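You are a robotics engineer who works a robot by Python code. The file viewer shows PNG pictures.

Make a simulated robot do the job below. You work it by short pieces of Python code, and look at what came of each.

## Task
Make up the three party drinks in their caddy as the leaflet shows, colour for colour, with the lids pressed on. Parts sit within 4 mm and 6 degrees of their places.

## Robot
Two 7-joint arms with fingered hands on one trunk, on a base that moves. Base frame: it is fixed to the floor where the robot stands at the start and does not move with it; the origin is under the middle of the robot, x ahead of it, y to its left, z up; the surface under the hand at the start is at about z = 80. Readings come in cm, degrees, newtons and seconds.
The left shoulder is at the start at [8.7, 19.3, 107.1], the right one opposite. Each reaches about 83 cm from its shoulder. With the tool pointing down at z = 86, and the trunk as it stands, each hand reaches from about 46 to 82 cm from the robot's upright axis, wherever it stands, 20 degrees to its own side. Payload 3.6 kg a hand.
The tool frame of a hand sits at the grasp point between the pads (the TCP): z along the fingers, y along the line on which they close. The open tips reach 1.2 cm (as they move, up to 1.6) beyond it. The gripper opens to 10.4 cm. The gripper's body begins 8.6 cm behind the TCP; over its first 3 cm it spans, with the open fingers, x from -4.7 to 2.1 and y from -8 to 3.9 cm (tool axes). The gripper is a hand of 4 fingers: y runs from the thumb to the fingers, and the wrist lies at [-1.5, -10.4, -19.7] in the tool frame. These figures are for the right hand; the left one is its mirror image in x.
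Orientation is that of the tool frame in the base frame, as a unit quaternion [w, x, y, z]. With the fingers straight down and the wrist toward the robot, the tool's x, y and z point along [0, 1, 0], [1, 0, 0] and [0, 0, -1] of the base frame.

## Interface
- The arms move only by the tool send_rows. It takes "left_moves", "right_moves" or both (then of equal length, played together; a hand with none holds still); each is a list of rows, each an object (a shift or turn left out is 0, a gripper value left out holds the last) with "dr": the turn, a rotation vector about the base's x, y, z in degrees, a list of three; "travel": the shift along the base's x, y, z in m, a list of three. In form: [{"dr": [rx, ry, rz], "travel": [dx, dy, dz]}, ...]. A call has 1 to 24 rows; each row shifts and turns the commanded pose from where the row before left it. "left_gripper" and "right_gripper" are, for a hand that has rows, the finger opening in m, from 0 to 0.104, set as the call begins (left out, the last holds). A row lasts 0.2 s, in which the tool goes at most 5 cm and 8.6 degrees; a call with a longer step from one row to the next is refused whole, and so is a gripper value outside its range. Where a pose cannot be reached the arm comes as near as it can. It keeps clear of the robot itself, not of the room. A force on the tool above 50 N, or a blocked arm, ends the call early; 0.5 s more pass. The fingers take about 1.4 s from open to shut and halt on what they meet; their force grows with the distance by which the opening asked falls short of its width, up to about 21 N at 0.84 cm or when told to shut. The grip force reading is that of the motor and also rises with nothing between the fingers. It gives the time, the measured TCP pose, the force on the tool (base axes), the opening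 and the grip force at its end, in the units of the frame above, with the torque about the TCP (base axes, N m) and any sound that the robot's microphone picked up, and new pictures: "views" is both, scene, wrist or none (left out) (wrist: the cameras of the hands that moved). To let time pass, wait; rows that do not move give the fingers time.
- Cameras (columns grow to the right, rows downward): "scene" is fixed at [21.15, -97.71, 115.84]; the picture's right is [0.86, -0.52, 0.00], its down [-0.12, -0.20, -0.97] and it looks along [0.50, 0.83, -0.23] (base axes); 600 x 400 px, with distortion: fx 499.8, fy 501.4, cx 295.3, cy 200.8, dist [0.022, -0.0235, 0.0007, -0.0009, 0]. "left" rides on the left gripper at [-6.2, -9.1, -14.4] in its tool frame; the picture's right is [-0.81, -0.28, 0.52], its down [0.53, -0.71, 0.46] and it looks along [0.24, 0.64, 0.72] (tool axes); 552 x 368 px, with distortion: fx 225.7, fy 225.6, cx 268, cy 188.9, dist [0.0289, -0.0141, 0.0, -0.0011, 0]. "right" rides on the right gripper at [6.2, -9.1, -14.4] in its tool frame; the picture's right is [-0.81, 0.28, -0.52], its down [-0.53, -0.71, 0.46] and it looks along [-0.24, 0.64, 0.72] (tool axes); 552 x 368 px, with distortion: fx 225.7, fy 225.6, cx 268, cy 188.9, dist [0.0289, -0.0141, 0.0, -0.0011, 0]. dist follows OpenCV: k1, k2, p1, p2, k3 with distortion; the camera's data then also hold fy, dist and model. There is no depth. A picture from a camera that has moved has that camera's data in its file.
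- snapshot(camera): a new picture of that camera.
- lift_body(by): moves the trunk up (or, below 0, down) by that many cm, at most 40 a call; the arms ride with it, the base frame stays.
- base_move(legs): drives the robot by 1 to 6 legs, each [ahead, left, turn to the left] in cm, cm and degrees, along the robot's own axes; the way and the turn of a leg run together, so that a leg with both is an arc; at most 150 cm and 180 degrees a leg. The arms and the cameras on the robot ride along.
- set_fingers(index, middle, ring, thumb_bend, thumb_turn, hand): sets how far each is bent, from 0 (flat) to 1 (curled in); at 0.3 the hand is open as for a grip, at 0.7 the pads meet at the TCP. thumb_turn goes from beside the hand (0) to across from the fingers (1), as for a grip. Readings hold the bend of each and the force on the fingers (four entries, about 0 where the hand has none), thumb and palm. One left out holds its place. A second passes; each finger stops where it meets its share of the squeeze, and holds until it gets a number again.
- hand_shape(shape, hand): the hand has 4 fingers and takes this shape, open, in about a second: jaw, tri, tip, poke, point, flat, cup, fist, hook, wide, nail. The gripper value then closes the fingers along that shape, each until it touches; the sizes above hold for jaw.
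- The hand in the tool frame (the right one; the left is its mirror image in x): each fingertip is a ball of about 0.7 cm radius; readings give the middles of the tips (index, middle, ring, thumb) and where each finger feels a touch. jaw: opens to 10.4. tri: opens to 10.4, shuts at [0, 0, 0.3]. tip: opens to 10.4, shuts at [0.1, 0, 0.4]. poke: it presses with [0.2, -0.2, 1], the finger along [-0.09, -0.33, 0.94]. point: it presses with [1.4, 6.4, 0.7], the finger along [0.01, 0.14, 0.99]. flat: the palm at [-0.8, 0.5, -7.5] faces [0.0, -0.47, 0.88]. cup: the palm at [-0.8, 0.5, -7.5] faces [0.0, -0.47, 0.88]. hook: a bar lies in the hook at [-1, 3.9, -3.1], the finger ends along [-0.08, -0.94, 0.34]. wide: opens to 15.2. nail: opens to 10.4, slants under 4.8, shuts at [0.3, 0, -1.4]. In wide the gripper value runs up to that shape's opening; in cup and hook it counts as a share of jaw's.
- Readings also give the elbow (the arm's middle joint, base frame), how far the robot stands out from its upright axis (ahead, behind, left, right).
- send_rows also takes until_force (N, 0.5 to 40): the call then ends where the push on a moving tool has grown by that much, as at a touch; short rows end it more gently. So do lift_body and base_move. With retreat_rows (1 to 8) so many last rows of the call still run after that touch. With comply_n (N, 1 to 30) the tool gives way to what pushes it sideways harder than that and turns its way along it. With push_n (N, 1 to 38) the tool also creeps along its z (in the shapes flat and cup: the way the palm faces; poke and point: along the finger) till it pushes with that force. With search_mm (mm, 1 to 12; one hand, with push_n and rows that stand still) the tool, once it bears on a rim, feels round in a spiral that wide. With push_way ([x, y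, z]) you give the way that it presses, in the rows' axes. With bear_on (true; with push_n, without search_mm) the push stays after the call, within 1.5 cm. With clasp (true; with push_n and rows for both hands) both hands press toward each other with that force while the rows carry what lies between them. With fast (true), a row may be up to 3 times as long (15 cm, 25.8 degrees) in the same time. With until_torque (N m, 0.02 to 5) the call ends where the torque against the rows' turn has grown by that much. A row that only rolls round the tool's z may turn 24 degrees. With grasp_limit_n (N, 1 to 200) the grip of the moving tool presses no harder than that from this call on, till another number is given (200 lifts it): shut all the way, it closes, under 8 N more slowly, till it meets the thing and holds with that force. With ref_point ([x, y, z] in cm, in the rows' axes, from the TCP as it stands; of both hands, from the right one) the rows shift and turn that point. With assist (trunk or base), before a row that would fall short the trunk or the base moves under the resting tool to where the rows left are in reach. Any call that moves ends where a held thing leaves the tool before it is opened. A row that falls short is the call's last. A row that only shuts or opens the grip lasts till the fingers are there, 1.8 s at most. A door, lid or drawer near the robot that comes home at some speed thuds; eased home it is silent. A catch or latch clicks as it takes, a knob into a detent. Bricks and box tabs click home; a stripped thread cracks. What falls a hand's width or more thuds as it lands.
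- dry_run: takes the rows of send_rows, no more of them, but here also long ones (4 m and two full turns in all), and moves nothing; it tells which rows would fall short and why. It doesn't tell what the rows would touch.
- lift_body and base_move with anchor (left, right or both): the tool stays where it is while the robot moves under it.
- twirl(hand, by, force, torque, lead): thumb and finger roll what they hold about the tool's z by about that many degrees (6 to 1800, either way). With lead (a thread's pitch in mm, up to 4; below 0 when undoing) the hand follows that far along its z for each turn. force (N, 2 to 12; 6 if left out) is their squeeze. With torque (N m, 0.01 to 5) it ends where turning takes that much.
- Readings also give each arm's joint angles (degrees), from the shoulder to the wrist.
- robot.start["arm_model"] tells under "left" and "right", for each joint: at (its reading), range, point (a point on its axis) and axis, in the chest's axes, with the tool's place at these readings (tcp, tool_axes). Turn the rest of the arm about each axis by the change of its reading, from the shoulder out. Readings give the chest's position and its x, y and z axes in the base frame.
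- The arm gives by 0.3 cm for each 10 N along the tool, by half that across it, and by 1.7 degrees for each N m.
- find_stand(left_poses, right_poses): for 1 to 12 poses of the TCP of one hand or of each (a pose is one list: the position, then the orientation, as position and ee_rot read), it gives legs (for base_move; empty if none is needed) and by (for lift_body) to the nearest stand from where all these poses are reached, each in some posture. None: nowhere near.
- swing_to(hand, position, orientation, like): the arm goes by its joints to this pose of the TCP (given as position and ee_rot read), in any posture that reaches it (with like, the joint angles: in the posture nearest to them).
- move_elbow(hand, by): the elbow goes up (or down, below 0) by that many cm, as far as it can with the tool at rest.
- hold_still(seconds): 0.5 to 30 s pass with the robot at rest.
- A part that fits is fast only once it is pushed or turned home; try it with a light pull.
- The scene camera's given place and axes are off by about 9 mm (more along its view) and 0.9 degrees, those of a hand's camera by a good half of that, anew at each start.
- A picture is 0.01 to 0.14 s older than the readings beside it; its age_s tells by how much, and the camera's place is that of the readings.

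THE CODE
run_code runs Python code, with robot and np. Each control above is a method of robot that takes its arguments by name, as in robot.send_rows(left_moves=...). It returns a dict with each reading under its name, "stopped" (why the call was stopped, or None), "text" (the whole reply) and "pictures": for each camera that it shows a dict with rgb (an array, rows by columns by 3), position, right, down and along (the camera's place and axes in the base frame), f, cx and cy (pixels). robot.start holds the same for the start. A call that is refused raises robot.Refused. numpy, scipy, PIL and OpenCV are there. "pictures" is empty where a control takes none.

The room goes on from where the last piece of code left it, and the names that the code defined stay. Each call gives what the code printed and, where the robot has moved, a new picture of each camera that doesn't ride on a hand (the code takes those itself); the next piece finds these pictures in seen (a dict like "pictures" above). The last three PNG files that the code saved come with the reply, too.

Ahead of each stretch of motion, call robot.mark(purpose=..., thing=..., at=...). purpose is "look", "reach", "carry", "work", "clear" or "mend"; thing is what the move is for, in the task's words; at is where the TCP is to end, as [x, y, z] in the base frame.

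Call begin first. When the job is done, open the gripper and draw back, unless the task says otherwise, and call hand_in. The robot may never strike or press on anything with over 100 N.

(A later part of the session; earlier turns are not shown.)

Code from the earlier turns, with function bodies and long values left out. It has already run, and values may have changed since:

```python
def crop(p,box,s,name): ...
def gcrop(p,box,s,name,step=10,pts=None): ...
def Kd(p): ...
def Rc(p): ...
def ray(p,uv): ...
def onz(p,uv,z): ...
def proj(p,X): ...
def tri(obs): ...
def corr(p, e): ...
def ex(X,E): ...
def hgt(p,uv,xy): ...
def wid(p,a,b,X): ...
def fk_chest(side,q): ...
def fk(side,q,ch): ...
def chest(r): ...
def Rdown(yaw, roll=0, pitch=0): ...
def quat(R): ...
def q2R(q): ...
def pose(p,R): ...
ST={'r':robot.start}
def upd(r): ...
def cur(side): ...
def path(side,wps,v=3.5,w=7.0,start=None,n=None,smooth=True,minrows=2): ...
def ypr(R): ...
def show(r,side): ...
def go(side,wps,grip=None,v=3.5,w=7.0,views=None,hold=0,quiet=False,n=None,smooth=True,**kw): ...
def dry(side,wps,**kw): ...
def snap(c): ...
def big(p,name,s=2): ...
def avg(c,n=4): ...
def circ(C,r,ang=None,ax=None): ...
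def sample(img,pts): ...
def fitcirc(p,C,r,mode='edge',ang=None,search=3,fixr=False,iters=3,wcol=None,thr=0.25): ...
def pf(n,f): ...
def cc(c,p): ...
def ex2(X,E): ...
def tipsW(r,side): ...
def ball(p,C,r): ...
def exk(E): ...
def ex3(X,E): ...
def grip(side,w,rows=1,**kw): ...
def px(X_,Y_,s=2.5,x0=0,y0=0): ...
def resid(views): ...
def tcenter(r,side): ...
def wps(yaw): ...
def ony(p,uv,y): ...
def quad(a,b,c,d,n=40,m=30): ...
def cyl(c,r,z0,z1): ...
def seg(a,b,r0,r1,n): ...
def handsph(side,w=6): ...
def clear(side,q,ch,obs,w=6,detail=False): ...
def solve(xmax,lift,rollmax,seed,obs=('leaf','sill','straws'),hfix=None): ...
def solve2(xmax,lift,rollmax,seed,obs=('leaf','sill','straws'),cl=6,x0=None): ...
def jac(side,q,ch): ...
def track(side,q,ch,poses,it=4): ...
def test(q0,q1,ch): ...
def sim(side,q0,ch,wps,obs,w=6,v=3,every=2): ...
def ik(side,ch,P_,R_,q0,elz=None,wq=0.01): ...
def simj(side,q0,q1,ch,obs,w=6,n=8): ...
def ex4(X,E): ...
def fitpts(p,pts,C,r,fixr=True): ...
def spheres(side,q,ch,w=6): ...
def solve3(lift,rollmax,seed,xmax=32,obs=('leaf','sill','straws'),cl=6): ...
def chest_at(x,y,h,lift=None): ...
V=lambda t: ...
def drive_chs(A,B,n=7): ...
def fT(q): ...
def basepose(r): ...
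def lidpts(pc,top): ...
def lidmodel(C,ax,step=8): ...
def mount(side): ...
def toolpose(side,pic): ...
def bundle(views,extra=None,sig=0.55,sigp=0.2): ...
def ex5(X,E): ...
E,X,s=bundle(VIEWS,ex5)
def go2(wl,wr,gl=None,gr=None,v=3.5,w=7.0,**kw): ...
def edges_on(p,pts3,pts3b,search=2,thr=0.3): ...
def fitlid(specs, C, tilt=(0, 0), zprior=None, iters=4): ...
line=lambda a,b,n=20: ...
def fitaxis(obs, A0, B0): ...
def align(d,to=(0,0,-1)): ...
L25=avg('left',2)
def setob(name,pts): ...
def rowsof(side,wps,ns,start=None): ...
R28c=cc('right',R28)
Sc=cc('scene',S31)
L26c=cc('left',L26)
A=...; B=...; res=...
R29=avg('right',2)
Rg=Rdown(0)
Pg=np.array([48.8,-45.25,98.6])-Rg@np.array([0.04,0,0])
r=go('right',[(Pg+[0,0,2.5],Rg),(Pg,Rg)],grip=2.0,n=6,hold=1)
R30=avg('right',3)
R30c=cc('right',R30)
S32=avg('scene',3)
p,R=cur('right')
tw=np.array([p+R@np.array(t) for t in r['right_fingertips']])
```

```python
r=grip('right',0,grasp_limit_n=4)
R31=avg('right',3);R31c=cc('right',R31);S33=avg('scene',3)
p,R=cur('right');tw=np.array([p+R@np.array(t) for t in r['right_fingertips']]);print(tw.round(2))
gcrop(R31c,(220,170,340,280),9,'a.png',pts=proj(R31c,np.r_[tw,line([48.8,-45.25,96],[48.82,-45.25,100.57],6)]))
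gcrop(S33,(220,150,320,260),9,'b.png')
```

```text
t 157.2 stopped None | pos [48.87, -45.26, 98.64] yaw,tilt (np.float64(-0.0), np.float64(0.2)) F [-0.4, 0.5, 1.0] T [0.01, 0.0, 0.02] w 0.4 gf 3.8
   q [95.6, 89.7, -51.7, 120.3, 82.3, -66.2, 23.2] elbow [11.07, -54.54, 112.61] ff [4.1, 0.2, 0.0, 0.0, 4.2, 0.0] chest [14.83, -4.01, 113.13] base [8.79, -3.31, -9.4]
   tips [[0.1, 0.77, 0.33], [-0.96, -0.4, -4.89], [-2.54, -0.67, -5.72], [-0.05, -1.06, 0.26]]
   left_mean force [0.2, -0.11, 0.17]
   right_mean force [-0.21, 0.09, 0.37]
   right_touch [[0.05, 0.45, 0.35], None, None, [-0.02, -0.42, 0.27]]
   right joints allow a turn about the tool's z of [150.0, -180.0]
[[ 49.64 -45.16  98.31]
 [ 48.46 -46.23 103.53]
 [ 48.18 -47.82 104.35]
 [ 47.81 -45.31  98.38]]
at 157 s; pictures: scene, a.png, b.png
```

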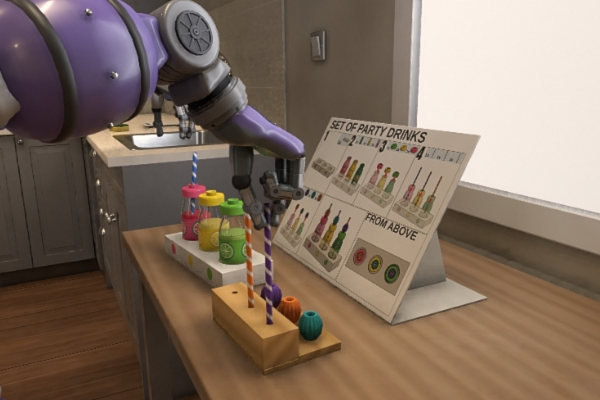

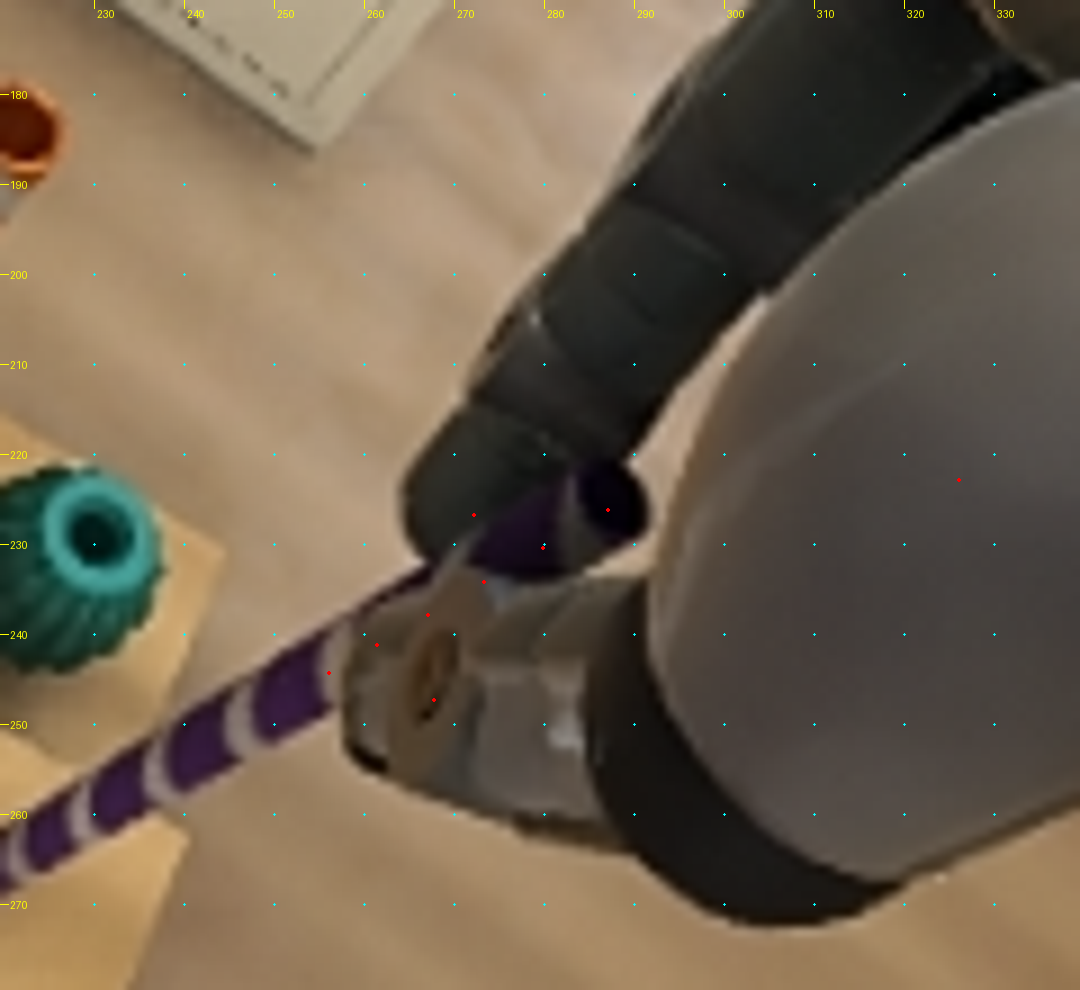

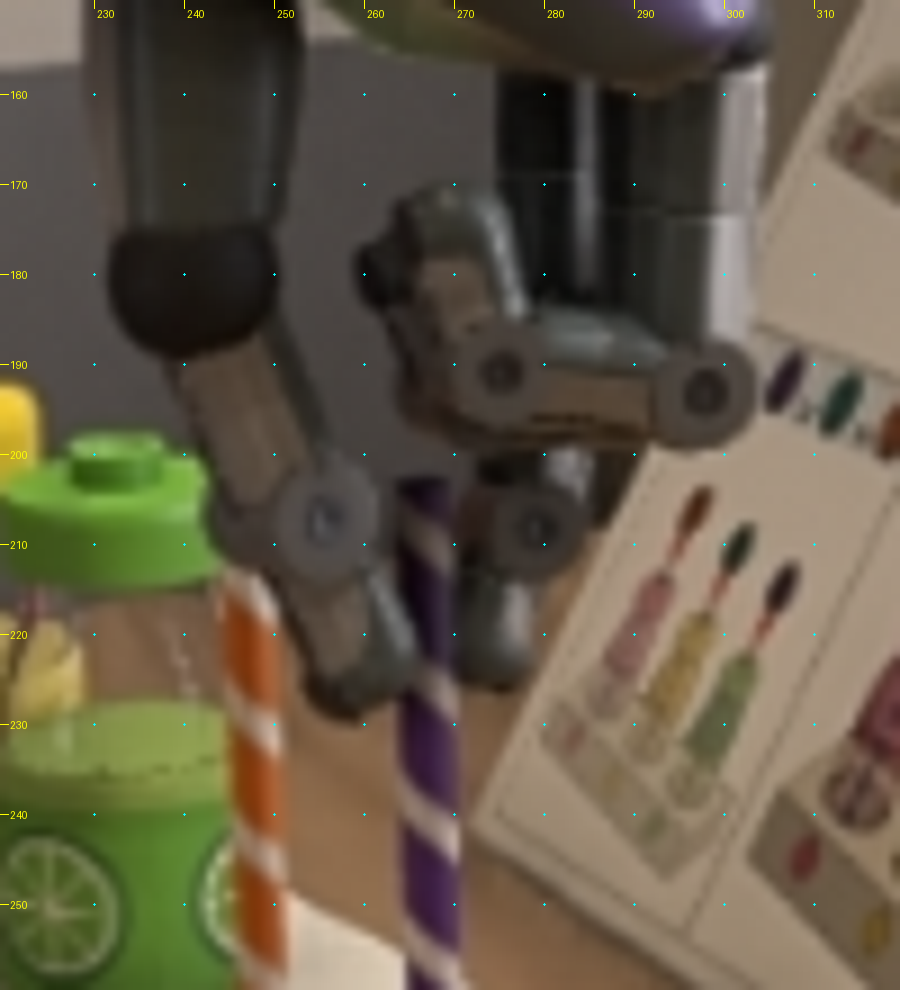

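```python
r=ST['r'];p,R=cur('right');ch=chest(r);q=np.array(r['right_joint angles'])
setob('sB',line([54.35,-2.65,94],[55.2,-2.77,101.2]))
for yaw in (0,12,25):
    print('yaw',yaw)
    wps=[(p+[0,0,5.5],R),([52.3,-44,109],R),([54.5,-36,113],None),([55,-22,114.3],Rdown(yaw)),([54.9,-10.85,113.6],None),([54.9,-10.85,99],None)]
    sim('right',q,ch,wps,['sO','sB','leaf'],w=1,every=4)
    print(robot.dry_run(right_moves=rowsof('right',wps,[2,2,3,4,3,3]))['text'][:300])
```

```text
yaw 0
0 [ 49. -45.  99.] err 0.0 [ 96.  90. -52. 120.  82. -66.  23.] el [ 11. -55. 113.] {'sO': (4.2, 0), 'sB': (38.8, 35), 'leaf': (23.2, 8), 'table': (18.7, 0)}
4 [ 52. -44. 108.] err 0.0 [108.  75. -43. 110.  84. -89.  22.] el [ 18. -54. 112.] {'sO': (7.9, 21), 'sB': (40.4, 56), 'leaf': (25.7, 8), 'table': (22.8, 34)}
8 [ 55. -35. 113.] err 0.0 [ 120.   57.  -46.  110.   78. -102.   36.] el [ 28. -51. 114.] {'sO': (13.0, 21), 'sB': (32.9, 0), 'leaf': (26.1, 8), 'table': (23.5, 34)}
12 [ 55. -24. 114.] err 0.0 [ 126.   40.  -51.  113.   76. -109.   54.] el [ 35. -46. 116.] {'sO': (15.2, 44), 'sB': (23.0, 0), 'leaf': (27.0, 8), 'table': (23.3, 32)}
16 [ 55. -11. 114.] err 0.0 [ 130.   21.  -57.  110.   72. -112.   70.] el [ 41. -37. 118.] {'sO': (13.3, 44), 'sB': (13.6, 0), 'leaf': (27.5, 8), 'table': (23.0, 32)}
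20 [ 55. -11. 105.] err 0.0 [ 121.   24.  -63.  119.   64. -107.   74.] el [ 41. -38. 113.] {'sO': (8.6, 44), 'sB': (7.4, 0), 'leaf': (23.3, 8), 'table': (23.5, 34)}
22 [ 55. -11.  99.] err 0.0 [ 114.   26.  -69.  123.   56. -103.   76.] el [ 40. -39. 109.] {'sO': (6.1, 44), 'sB': (6.6, 2), 'leaf': (20.3, 8), 'table': (19.1, 0)}
every row is in reach
right fingertips at the last pose, as now bent (base frame): [[55.7, -10.7, 98.5], [54.5, -11.7, 103.9], [54.2, -13.3, 104.8], [53.9, -10.8, 98.7]]
yaw 12
0 [ 49. -45.  99.] err 0.0 [ 96.  90. -52. 120.  82. -66.  23.] el [ 11. -55. 113.] {'sO': (4.2, 0), 'sB': (38.8, 35), 'leaf': (23.2, 8), 'table': (18.7, 0)}
4 [ 52. -44. 108.] err 0.0 [108.  75. -43. 110.  84. -89.  22.] el [ 18. -54. 112.] {'sO': (7.9, 21), 'sB': (40.4, 56), 'leaf': (25.7, 8), 'table': (22.8, 34)}
8 [ 55. -35. 113.] err 0.0 [ 120.   57.  -45.  109.   79. -102.   35.] el [ 28. -51. 114.] {'sO': (13.0, 21), 'sB': (32.9, 0), 'leaf': (26.1, 8), 'table': (23.5, 34)}
12 [ 55. -24. 114.] err 0.0 [ 124.   42.  -49.  111.   80. -104.   43.] el [ 34. -46. 115.] {'sO': (15.3, 44), 'sB': (22.8, 0), 'leaf': (26.9, 8), 'table': (23.4, 32)}
16 [ 55. -11. 114.] err 0.0 [ 128.   24.  -55.  110.   75. -106.   58.] el [ 40. -38. 117.] {'sO': (12.5, 44), 'sB': (13.5, 0), 'leaf': (27.4, 8), 'table': (23.1, 32)}
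20 [ 55. -11. 105.] err 0.0 [ 118.   27.  -61.  120.   66. -100.   62.] el [ 40. -40. 112.] {'sO': (8.2, 44), 'sB': (7.2, 0), 'leaf': (23.1, 8), 'table': (23.4, 34)}
22 [ 55. -11.  99.] err 0.0 [112.  30. -66. 124.  58. -96.  63.] el [ 39. -41. 108.] {'sO': (6.3, 44), 'sB': (6.2, 2), 'leaf': (20.1, 8), 'table': (19.1, 0)}
every row is in reach
right fingertips at the last pose, as now bent (base frame): [[55.6, -10.5, 98.5], [54.7, -11.7, 103.9], [54.7, -13.4, 104.8], [53.9, -11.0, 98.7]]
yaw 25
0 [ 49. -45.  99.] err 0.0 [ 96.  90. -52. 120.  82. -66.  23.] el [ 11. -55. 113.] {'sO': (4.2, 0), 'sB': (38.8, 35), 'leaf': (23.2, 8), 'table': (18.7, 0)}
4 [ 52. -44. 108.] err 0.0 [108.  75. -43. 110.  84. -89.  22.] el [ 18. -54. 112.] {'sO': (7.9, 21), 'sB': (40.4, 56), 'leaf': (25.7, 8), 'table': (22.8, 34)}
8 [ 55. -35. 113.] err 0.0 [ 119.   57.  -45.  109.   79. -102.   34.] el [ 28. -51. 113.] {'sO': (13.0, 21), 'sB': (32.9, 0), 'leaf': (26.1, 8), 'table': (23.4, 34)}
12 [ 55. -24. 114.] err 0.0 [ 122.   43.  -47.  109.   84. -100.   31.] el [ 34. -47. 114.] {'sO': (15.2, 44), 'sB': (22.6, 0), 'leaf': (26.8, 8), 'table': (23.5, 32)}
16 [ 55. -11. 114.] err 0.0 [ 126.   26.  -53.  109.   79. -100.   44.] el [ 40. -39. 116.] {'sO': (11.8, 44), 'sB': (13.4, 0), 'leaf': (27.3, 8), 'table': (23.3, 32)}
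20 [ 55. -11. 105.] err 0.0 [116.  30. -58. 118.  71. -94.  47.] el [ 39. -41. 111.] {'sO': (8.0, 44), 'sB': (7.0, 0), 'leaf': (23.1, 8), 'table': (23.2, 34)}
22 [ 55. -11.  99.] err 0.0 [109.  32. -63. 122.  63. -89.  48.] el [ 38. -42. 107.] {'sO': (6.7, 44), 'sB': (5.8, 3), 'leaf': (20.1, 8), 'table': (19.1, 0)}
every row is in reach
right fingertips at the last pose, as now bent (base frame): [[55.5, -10.4, 98.5], [54.9, -11.8, 103.9], [55.3, -13.3, 104.8], [54.0, -11.2, 98.7]]
at 157 s; pictures: scene
```

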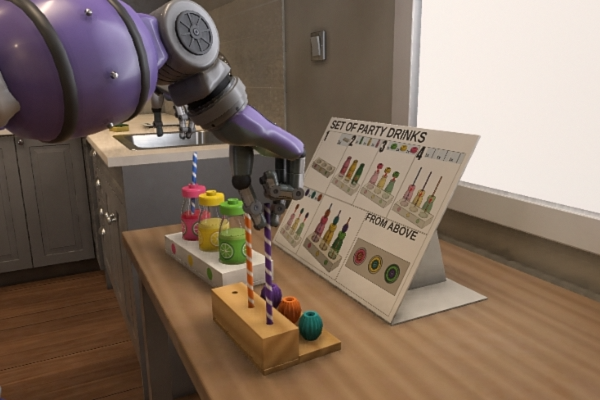

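```python
p,R=cur('right')
robot.mark(purpose='carry',thing='purple straw',at=[54.9,-10.85,99.3])
rows=[{'travel':[0,0,z/100]} for z in (0.6,1.2,1.6,1.8)]+[{'travel':[x/100,y/100,z/100]} for x,y,z in ((0.4,0,2.0),(1.4,0.4,2.0),(1.4,0.7,1.5),(0.6,0.5,0.6))]
r=upd(robot.send_rows(right_moves=rows));show(r,'right')
R32=avg('right',4);R32c=cc('right',R32);S34=avg('scene',4);Sc=cc('scene',S34)
p,R=cur('right');ax=line(p+R@[0,0,-1.93],p+R@[0,0,17.77],11)
gcrop(R32c,(180,190,320,300),8,'a.png',pts=proj(R32c,ax))
gcrop(Sc,(250,100,350,290),5,'b.png',pts=proj(Sc,ax))
```

```text
t 159.3 stopped None | pos [52.66, -43.61, 109.8] yaw,tilt (np.float64(-0.0), np.float64(0.3)) F [0.4, -0.2, 0.1] T [0.01, -0.01, -0.02] w 0.0 gf 3.1
   q [113.9, 71.2, -46.9, 107.3, 82.8, -91.8, 22.9] elbow [20.34, -54.06, 112.64] ff [4.4, 0.1, 0.1, 0.1, 4.3, 0.0] chest [14.79, -3.89, 113.28] base [8.79, -3.31, -9.4]
   tips [[0.08, 0.8, 0.48], [-0.87, -0.36, -5.49], [-2.47, -0.62, -6.1], [-0.05, -1.06, 0.26]]
   right_touch [[0.01, 0.38, 0.48], None, None, [-0.11, -0.36, 0.39]]
   right joints allow a turn about the tool's z of [120.0, -100.0]
at 159 s; pictures: scene, a.png, b.png
```

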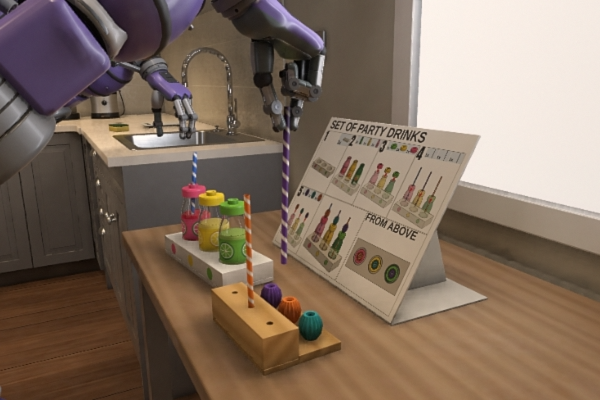

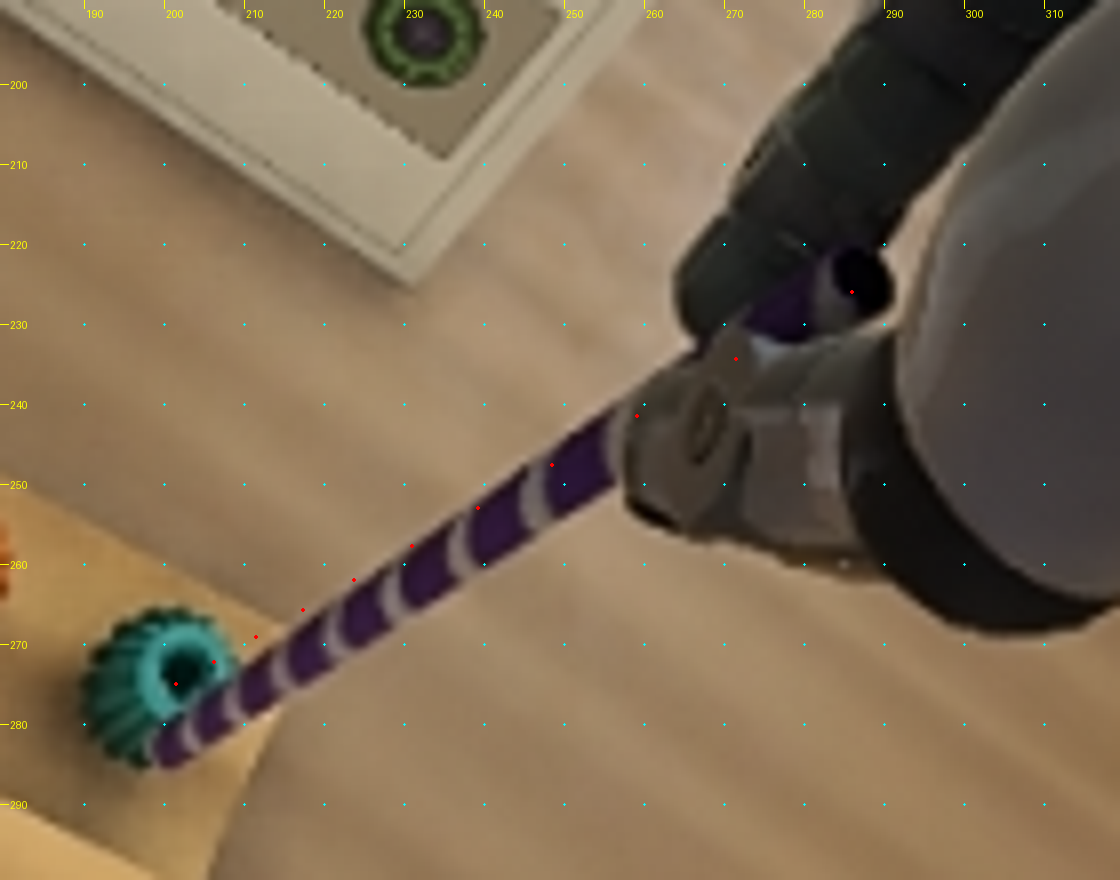

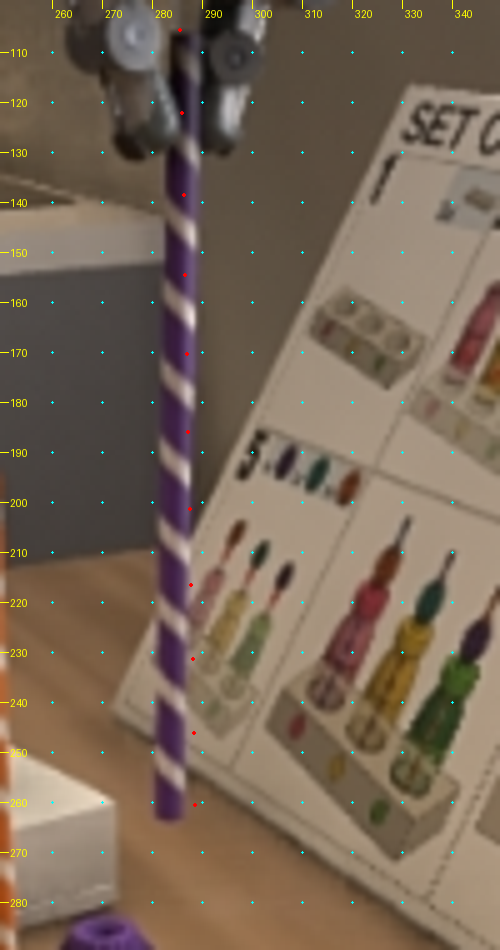

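```python
p,R=cur('right')
tip,e=tri([(R32c,(200.2,283.2)),(Sc,(283.3,263.2))]);print(tip,e)
A,B,res=fitaxis([(R32c,[(200.2,283.2),(252,247.6),(287.2,224.8)]),(Sc,[(283.3,263.2),(285.8,135),(286.6,107)])],tip,p.copy())
print(A,B,res,np.degrees(np.arctan2(np.linalg.norm((A-B)[:2]),B[2]-A[2])))
gT=R.T@(B-p);tipT=R.T@(A-p);print(gT,tipT)
print(proj(L26c,np.r_[X['mY'][:2],94.78]),proj(Sc,np.r_[X['mY'][:2],94.78]))
R0_=Rdown(18);Rn=align(R0_@(tipT-gT))@R0_
Hy=np.array([54.92,-10.85,94.8])
Pn=Hy+[0,0,0.9]-Rn@tipT;print(Pn,ypr(Rn))
wps=[([54.5,-36,113],None),(Pn+[0,-11,0.7],Rn),(Pn,Rn)]
sim('right',np.array(ST['r']['right_joint angles']),chest(ST['r']),wps+[(Pn-[0,0,14.5],Rn)],['sO','sB'],w=1,every=4)
dry('right',wps)
```

```text
[ 51.62 -44.03  91.99] [array([-0.1,  0.1]), array([ 0.1, -0. ])]
[ 51.61 -44.01  91.99] [ 52.67 -43.66 109.8 ] [-0.01  0.04 -0.03 -0.    0.02 -0.01] 3.5961454910042097
[-0.05  0.02  0.  ] [-0.33 -0.97 17.81]
[[325.7   75.18]] [[210.54 191.03]]
[ 54.89 -10.81 113.54] (np.float64(18.0), np.float64(3.3))
0 [ 53. -44. 110.] err 0.0 [114.  71. -47. 107.  83. -92.  23.] el [ 21. -54. 113.] {'sO': (9.3, 21), 'sB': (39.7, 56), 'table': (23.3, 34)}
4 [ 55. -35. 113.] err 0.0 [ 121.   57.  -48.  109.   80. -100.   35.] el [ 28. -51. 114.] {'sO': (13.3, 21), 'sB': (32.3, 0), 'table': (23.7, 32)}
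8 [ 55. -23. 114.] err 0.0 [123.  45. -49. 113.  82. -98.  39.] el [ 33. -47. 115.] {'sO': (16.4, 44), 'sB': (22.4, 0), 'table': (23.6, 32)}
12 [ 55. -11. 114.] err 0.0 [128.  28. -56. 113.  76. -99.  53.] el [ 39. -40. 117.] {'sO': (12.7, 44), 'sB': (13.4, 0), 'table': (23.3, 32)}
16 [ 55. -11. 105.] err 0.0 [118.  31. -62. 122.  67. -93.  57.] el [ 39. -42. 112.] {'sO': (9.0, 44), 'sB': (7.0, 0), 'table': (23.5, 34)}
18 [ 55. -11.  99.] err 0.0 [111.  33. -66. 126.  58. -89.  58.] el [ 38. -42. 108.] {'sO': (7.6, 44), 'sB': (6.0, 2), 'table': (19.0, 0)}
11 every row is in reach
right fingertips at the last pose, as now bent (base frame): [[55.6, -10.5, 113.2], [54.5, -12.0, 119.0], [54.8, -13.6, 119.7], [54.0, -11.1, 113.3]]
at 159 s; pictures: scene
```

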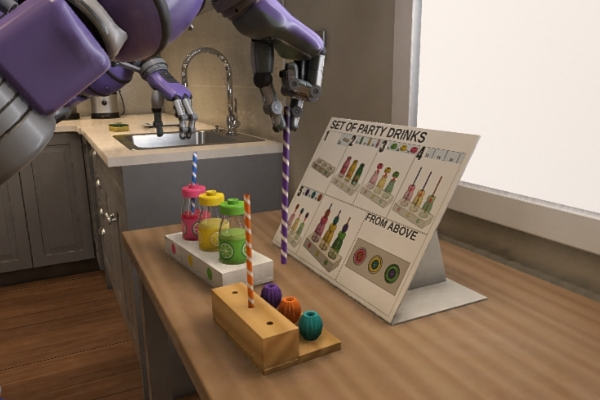

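```python
r=go('right',wps,hold=1)
def look3(n=4):
    global Rc_,Sc,Lc_
    Rc_=cc('right',avg('right',n));Sc=cc('scene',avg('scene',n));Lc_=cc('left',avg('left',n))
def crops(C,hw=(22,18,22),s=(20,24,20),pts=None):
    for pic,h,ss,nm in zip((Rc_,Sc,Lc_),hw,s,('a.png','b.png','c.png')):
        u,v=proj(pic,C)[0].round().astype(int)
        gcrop(pic,(u-h,v-h,u+h,v+h),ss,nm,step=5 if h<30 else 10,pts=None if pts is None else proj(pic,pts))
look3();p,R=cur('right')
crops(Hy,pts=np.array([Hy,p+R@tipT]))
```

```text
t 162.2 stopped None | pos [54.84, -10.81, 113.59] yaw,tilt (np.float64(18.0), np.float64(3.5)) F [0.4, -0.3, 0.0] T [-0.01, 0.02, -0.01] w 0.0 gf 2.7
   q [127.3, 27.3, -55.6, 113.1, 75.6, -99.0, 53.2] elbow [39.53, -39.86, 116.96] ff [4.3, 0.0, 0.0, 0.0, 4.2, 0.0] chest [14.79, -3.89, 113.24] base [8.79, -3.31, -9.4]
   tips [[0.08, 0.8, 0.48], [-0.87, -0.36, -5.49], [-2.47, -0.62, -6.1], [-0.05, -1.06, 0.26]]
   right_touch [[0.03, 0.36, 0.46], None, None, [-0.15, -0.39, 0.41]]
   right joints allow a turn about the tool's z of [130.0, -140.0]
at 162 s; pictures: scene, a.png, b.png, c.png
```

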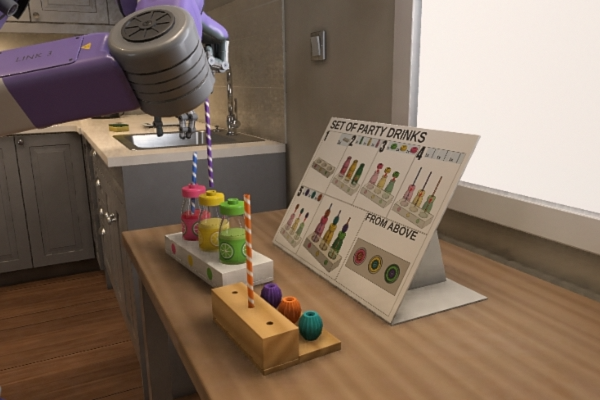

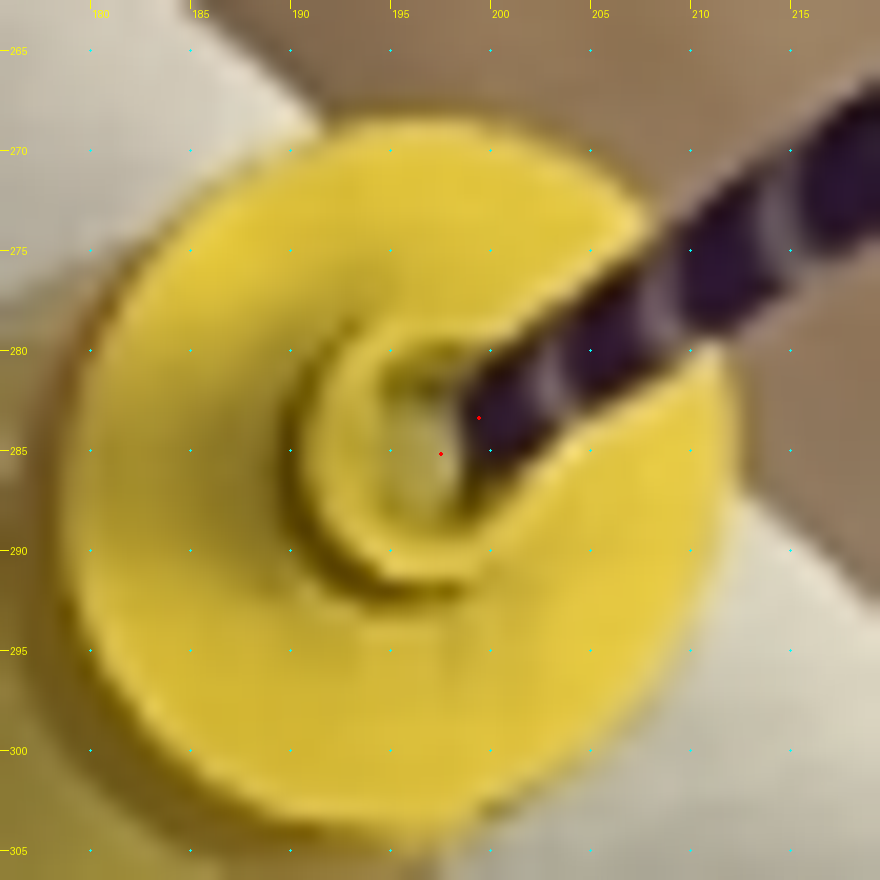

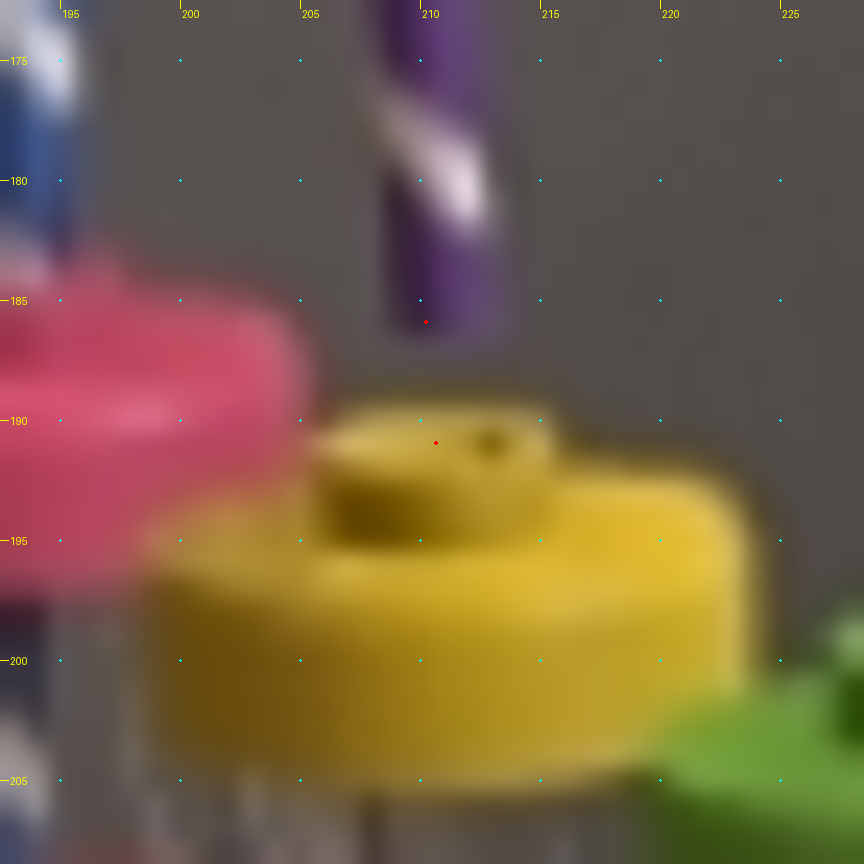

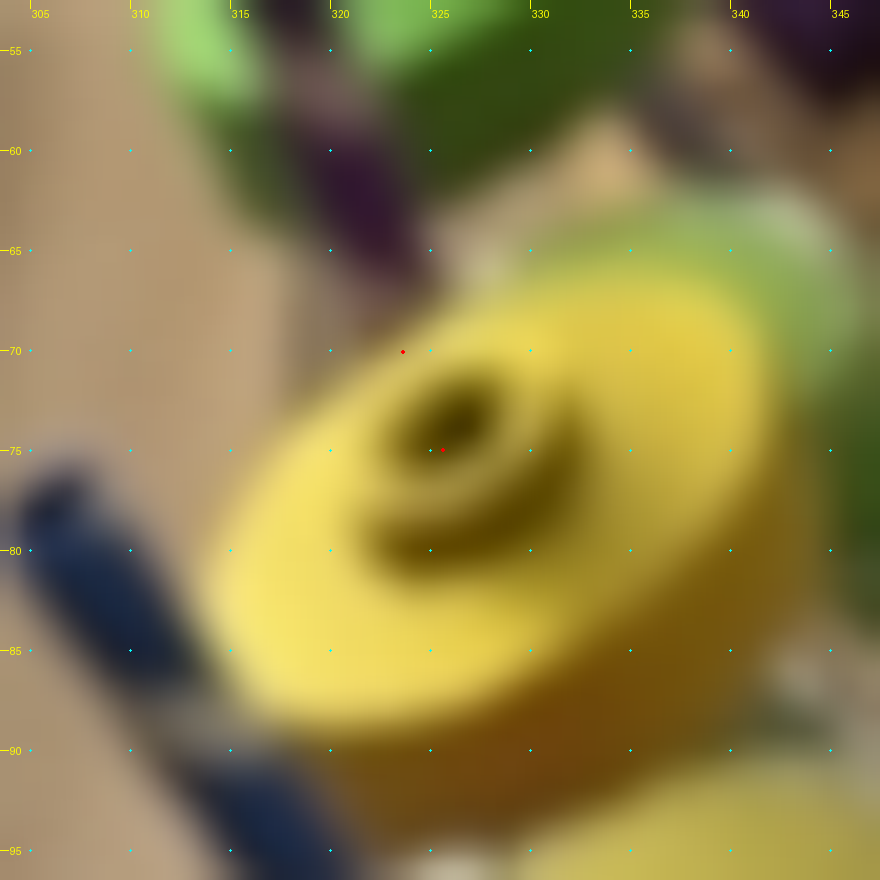

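```python
H2,e=tri([(Rc_,(197.2,285.0)),(Sc,(210.7,191.0)),(Lc_,(326.0,73.9))]);print(H2,e)
T2,e=tri([(Rc_,(200.3,283.2)),(Sc,(211.0,186.6)),(Lc_,(324.3,68.7))]);print(T2,e)
d=(H2-T2);print(d)
gcrop(Sc,(185,90,235,200),8,'b.png',pts=proj(Sc,line(H2,H2+[0,0,18],19)))
gcrop(Lc_,(280,0,350,90),10,'c.png',pts=proj(Lc_,line(H2,H2+[0,0,12],13)))
gcrop(Rc_,(180,190,320,300),8,'a.png',pts=proj(Rc_,line(H2,H2+[0,0,20],21)))
```

```text
[ 54.88 -10.86  94.86] [array([0.3, 0.5]), array([-0.2, -0.3]), array([-0.2,  0.6])]
[ 54.93 -10.96  95.72] [array([0.1, 1. ]), array([-0.3, -0.4]), array([-0.7,  0.9])]
[-0.06  0.09 -0.86]
at 162 s; pictures: b.png, c.png, a.png
```

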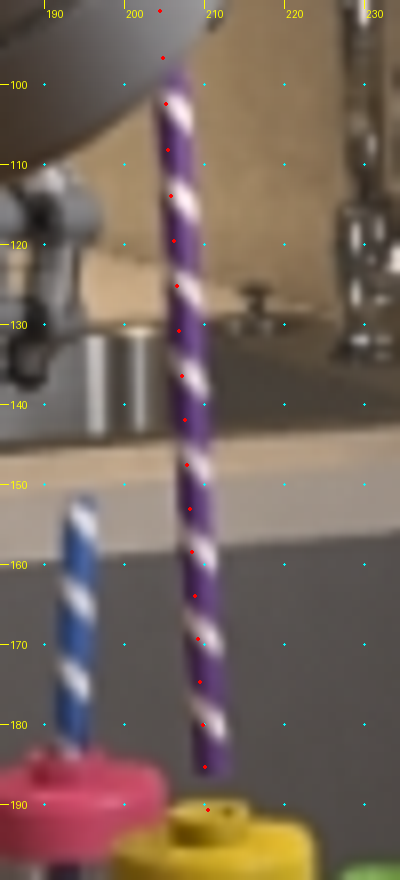

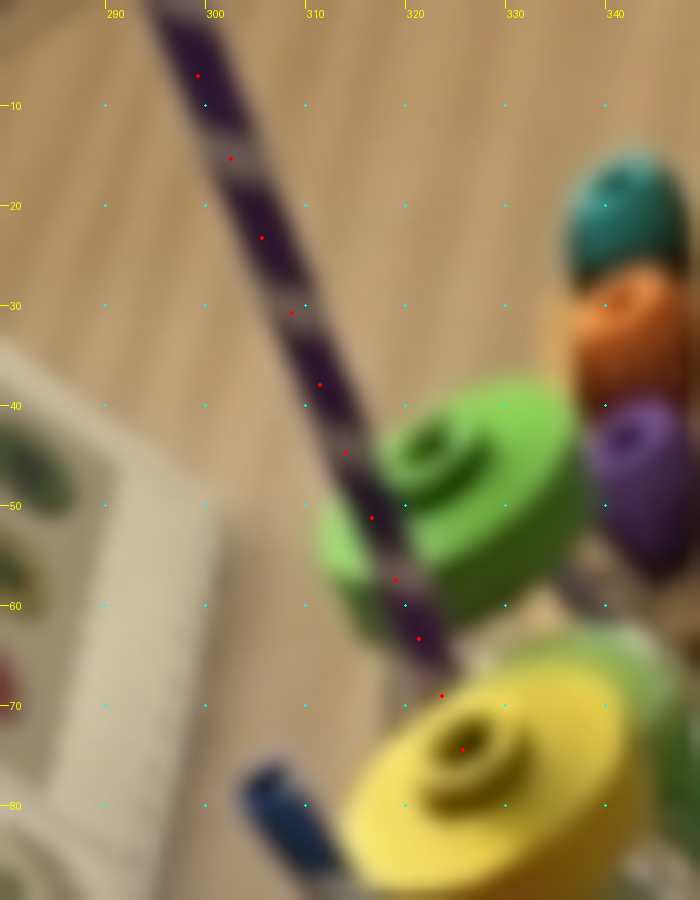

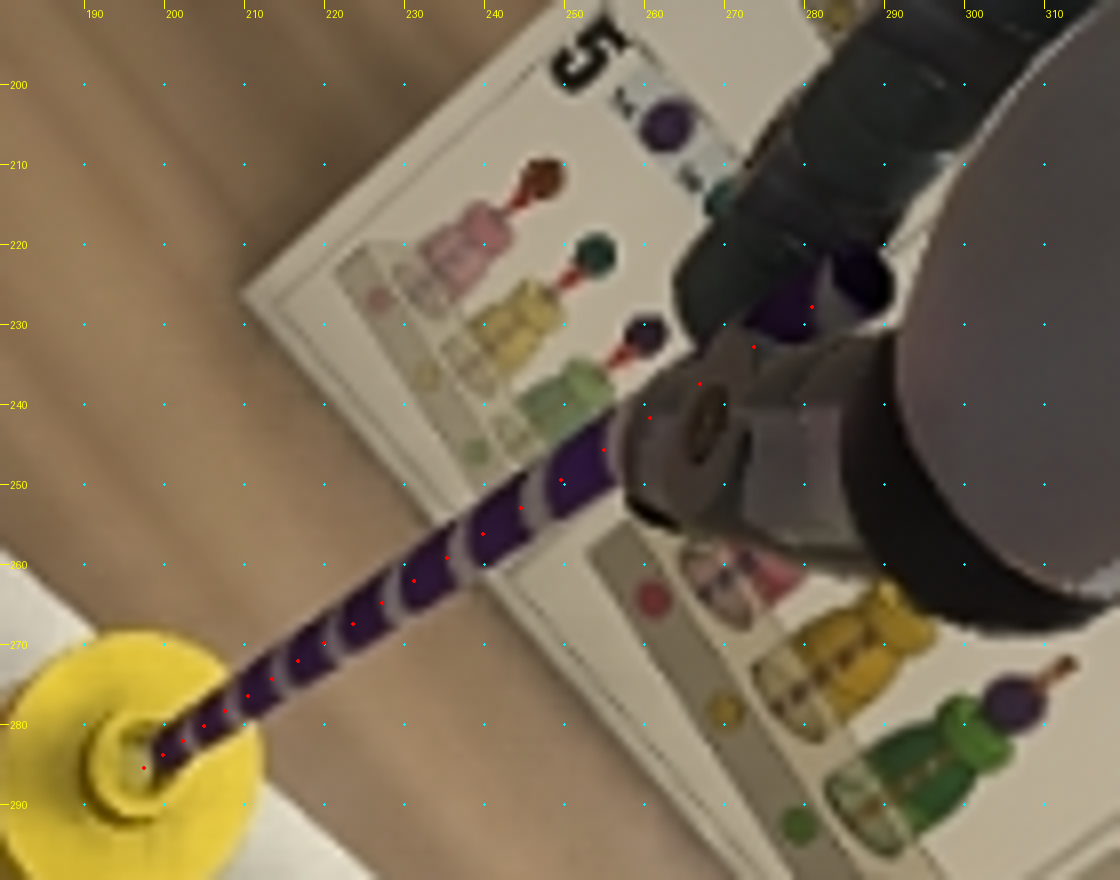

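```python
rows=[{'travel':[-0.0005,0.0008,-0.003]},{'travel':[0,0,-0.004]},{'travel':[0,0,-0.005]}]+[{'travel':[0,0,-0.012]}]*10+[{'travel':[0,0,-0.003]}]+[{'travel':[0,0,-0.0015]}]*7
r=upd(robot.send_rows(right_moves=rows,until_force=2.0));show(r,'right')
look3()
gcrop(Rc_,(180,170,320,300),7,'a.png')
gcrop(Lc_,(280,20,370,150),7,'c.png',pts=proj(Lc_,line(H2-[0,0,13],H2+[0,0,7],21)))
gcrop(Sc,(175,130,245,260),7,'b.png',pts=proj(Sc,line(H2-[0,0,13],H2+[0,0,7],21)))
```

```text
t 169.7 stopped stopped in row 21 (right hand): the force on the tool changed by as much as was asked; the commanded pose now lies on the row's line, as far along as the tool got | pos [54.94, -10.85, 99.38] yaw,tilt (np.float64(18.2), np.float64(3.6)) F [0.1, -0.1, 1.1] T [0.01, -0.02, 0.03] w 0.0 gf 3.7
   q [111.0, 33.3, -65.9, 125.8, 58.7, -88.7, 58.0] elbow [37.34, -42.64, 108.39] ff [4.6, 0.1, 0.1, 0.0, 4.4, 0.0] chest [14.77, -3.92, 113.2] base [8.79, -3.31, -9.4]
   tips [[0.08, 0.8, 0.48], [-0.87, -0.36, -5.49], [-2.47, -0.62, -6.1], [-0.02, -0.97, 0.29]]
   right_touch [[0.03, 0.41, 0.52], None, None, [-0.12, -0.41, 0.44]]
   right joints allow a turn about the tool's z of [150.0, -210.0]
   stopped in row 21 (right hand) the force on the tool changed by as much as was asked; the commanded pose now lies on the row's line, as far along as the tool got
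at 170 s; pictures: scene, a.png, c.png, b.png
```

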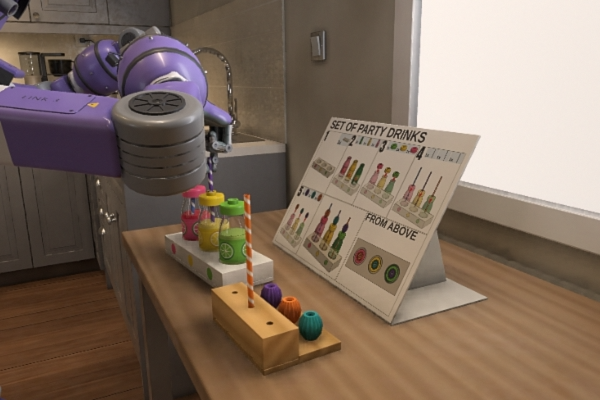

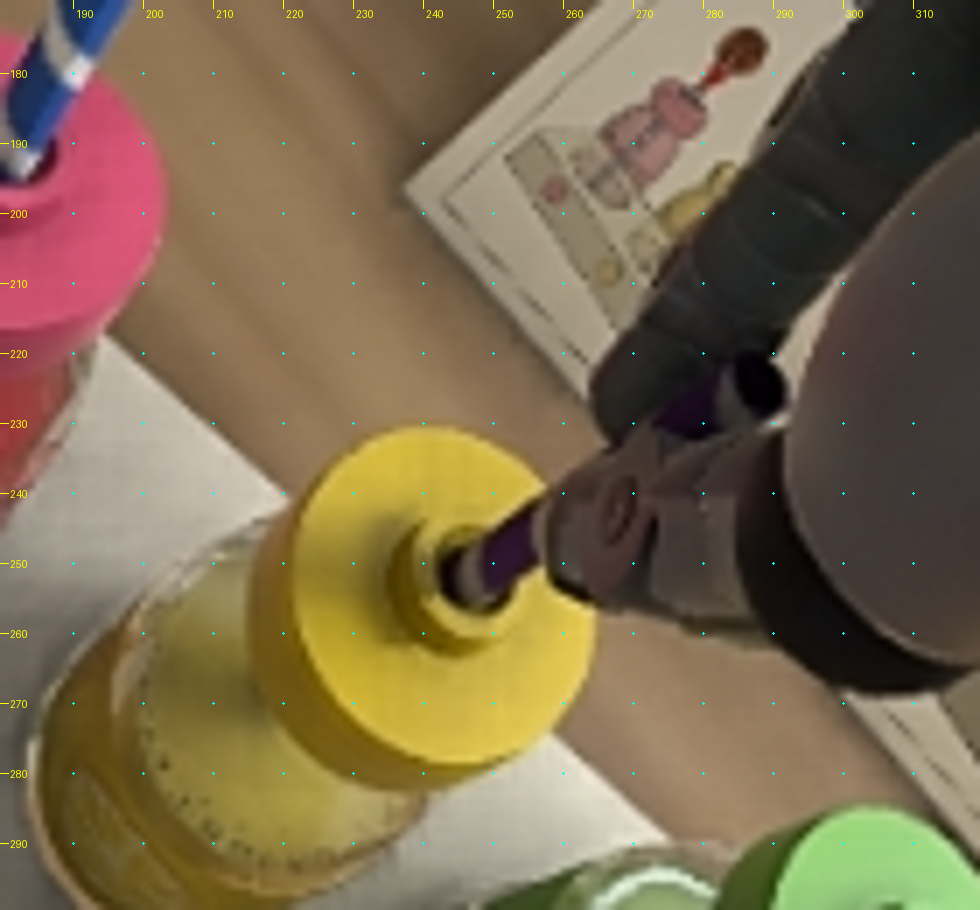

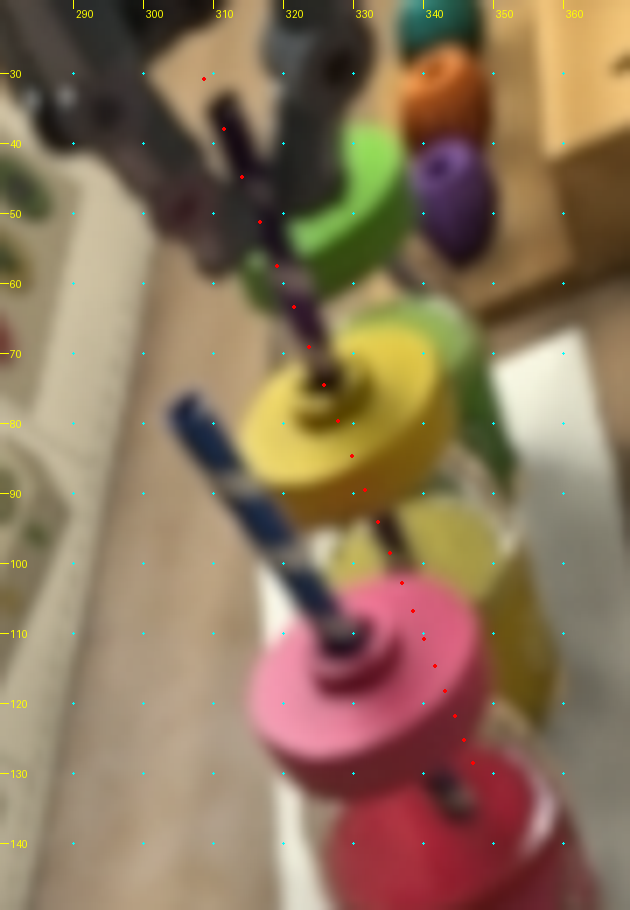

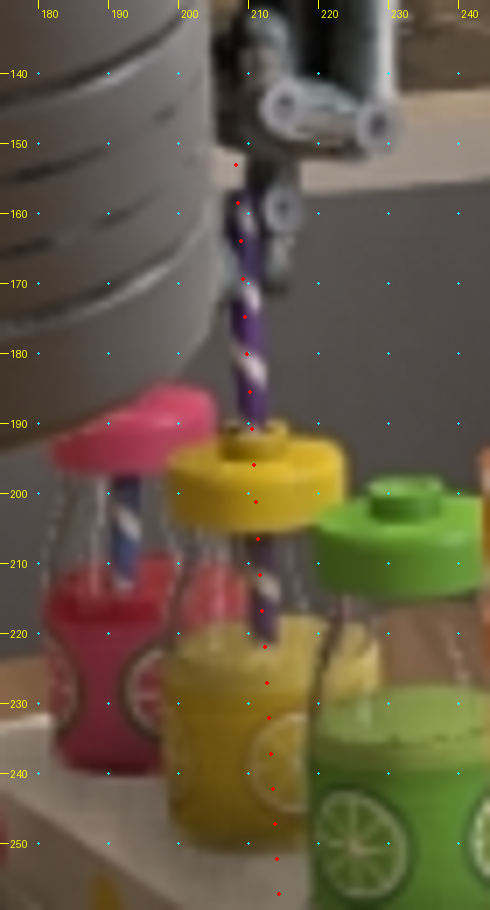

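```python
p,R=cur('right')
robot.mark(purpose='clear',thing='purple straw',at=[float(p[0]),float(p[1]),float(p[2]+4.5)])
r=grip('right',3.4)
look3()
gcrop(Rc_,(150,130,320,300),6,'a.png')
gcrop(Lc_,(280,20,370,150),7,'c.png',pts=proj(Lc_,line(H2-[0,0,13],H2+[0,0,7],21)))
gcrop(Sc,(175,130,245,260),7,'b.png',pts=proj(Sc,line(H2-[0,0,13],H2+[0,0,7],21)))
```

```text
t 171.3 stopped None | pos [54.94, -10.85, 99.36] yaw,tilt (np.float64(18.2), np.float64(3.6)) F [-0.3, -1.0, -0.1] T [0.0, 0.02, -0.04] w 3.28 gf 0.0
   q [111.0, 33.3, -65.9, 125.9, 58.7, -88.7, 58.0] elbow [37.34, -42.64, 108.39] ff [0.1, 0.1, 0.0, 0.0, 0.1, 0.0] chest [14.77, -3.92, 113.2] base [8.79, -3.31, -9.4]
   tips [[0.02, 2.37, 0.41], [-0.84, -0.33, -4.62], [-2.47, -0.71, -5.6], [-0.01, -2.49, 0.35]]
   left_mean force [-0.02, 0.1, -0.09]
   right_mean force [0.06, -0.08, 0.34]
   right joints allow a turn about the tool's z of [150.0, -210.0]
at 171 s; pictures: scene, a.png, c.png, b.png
```

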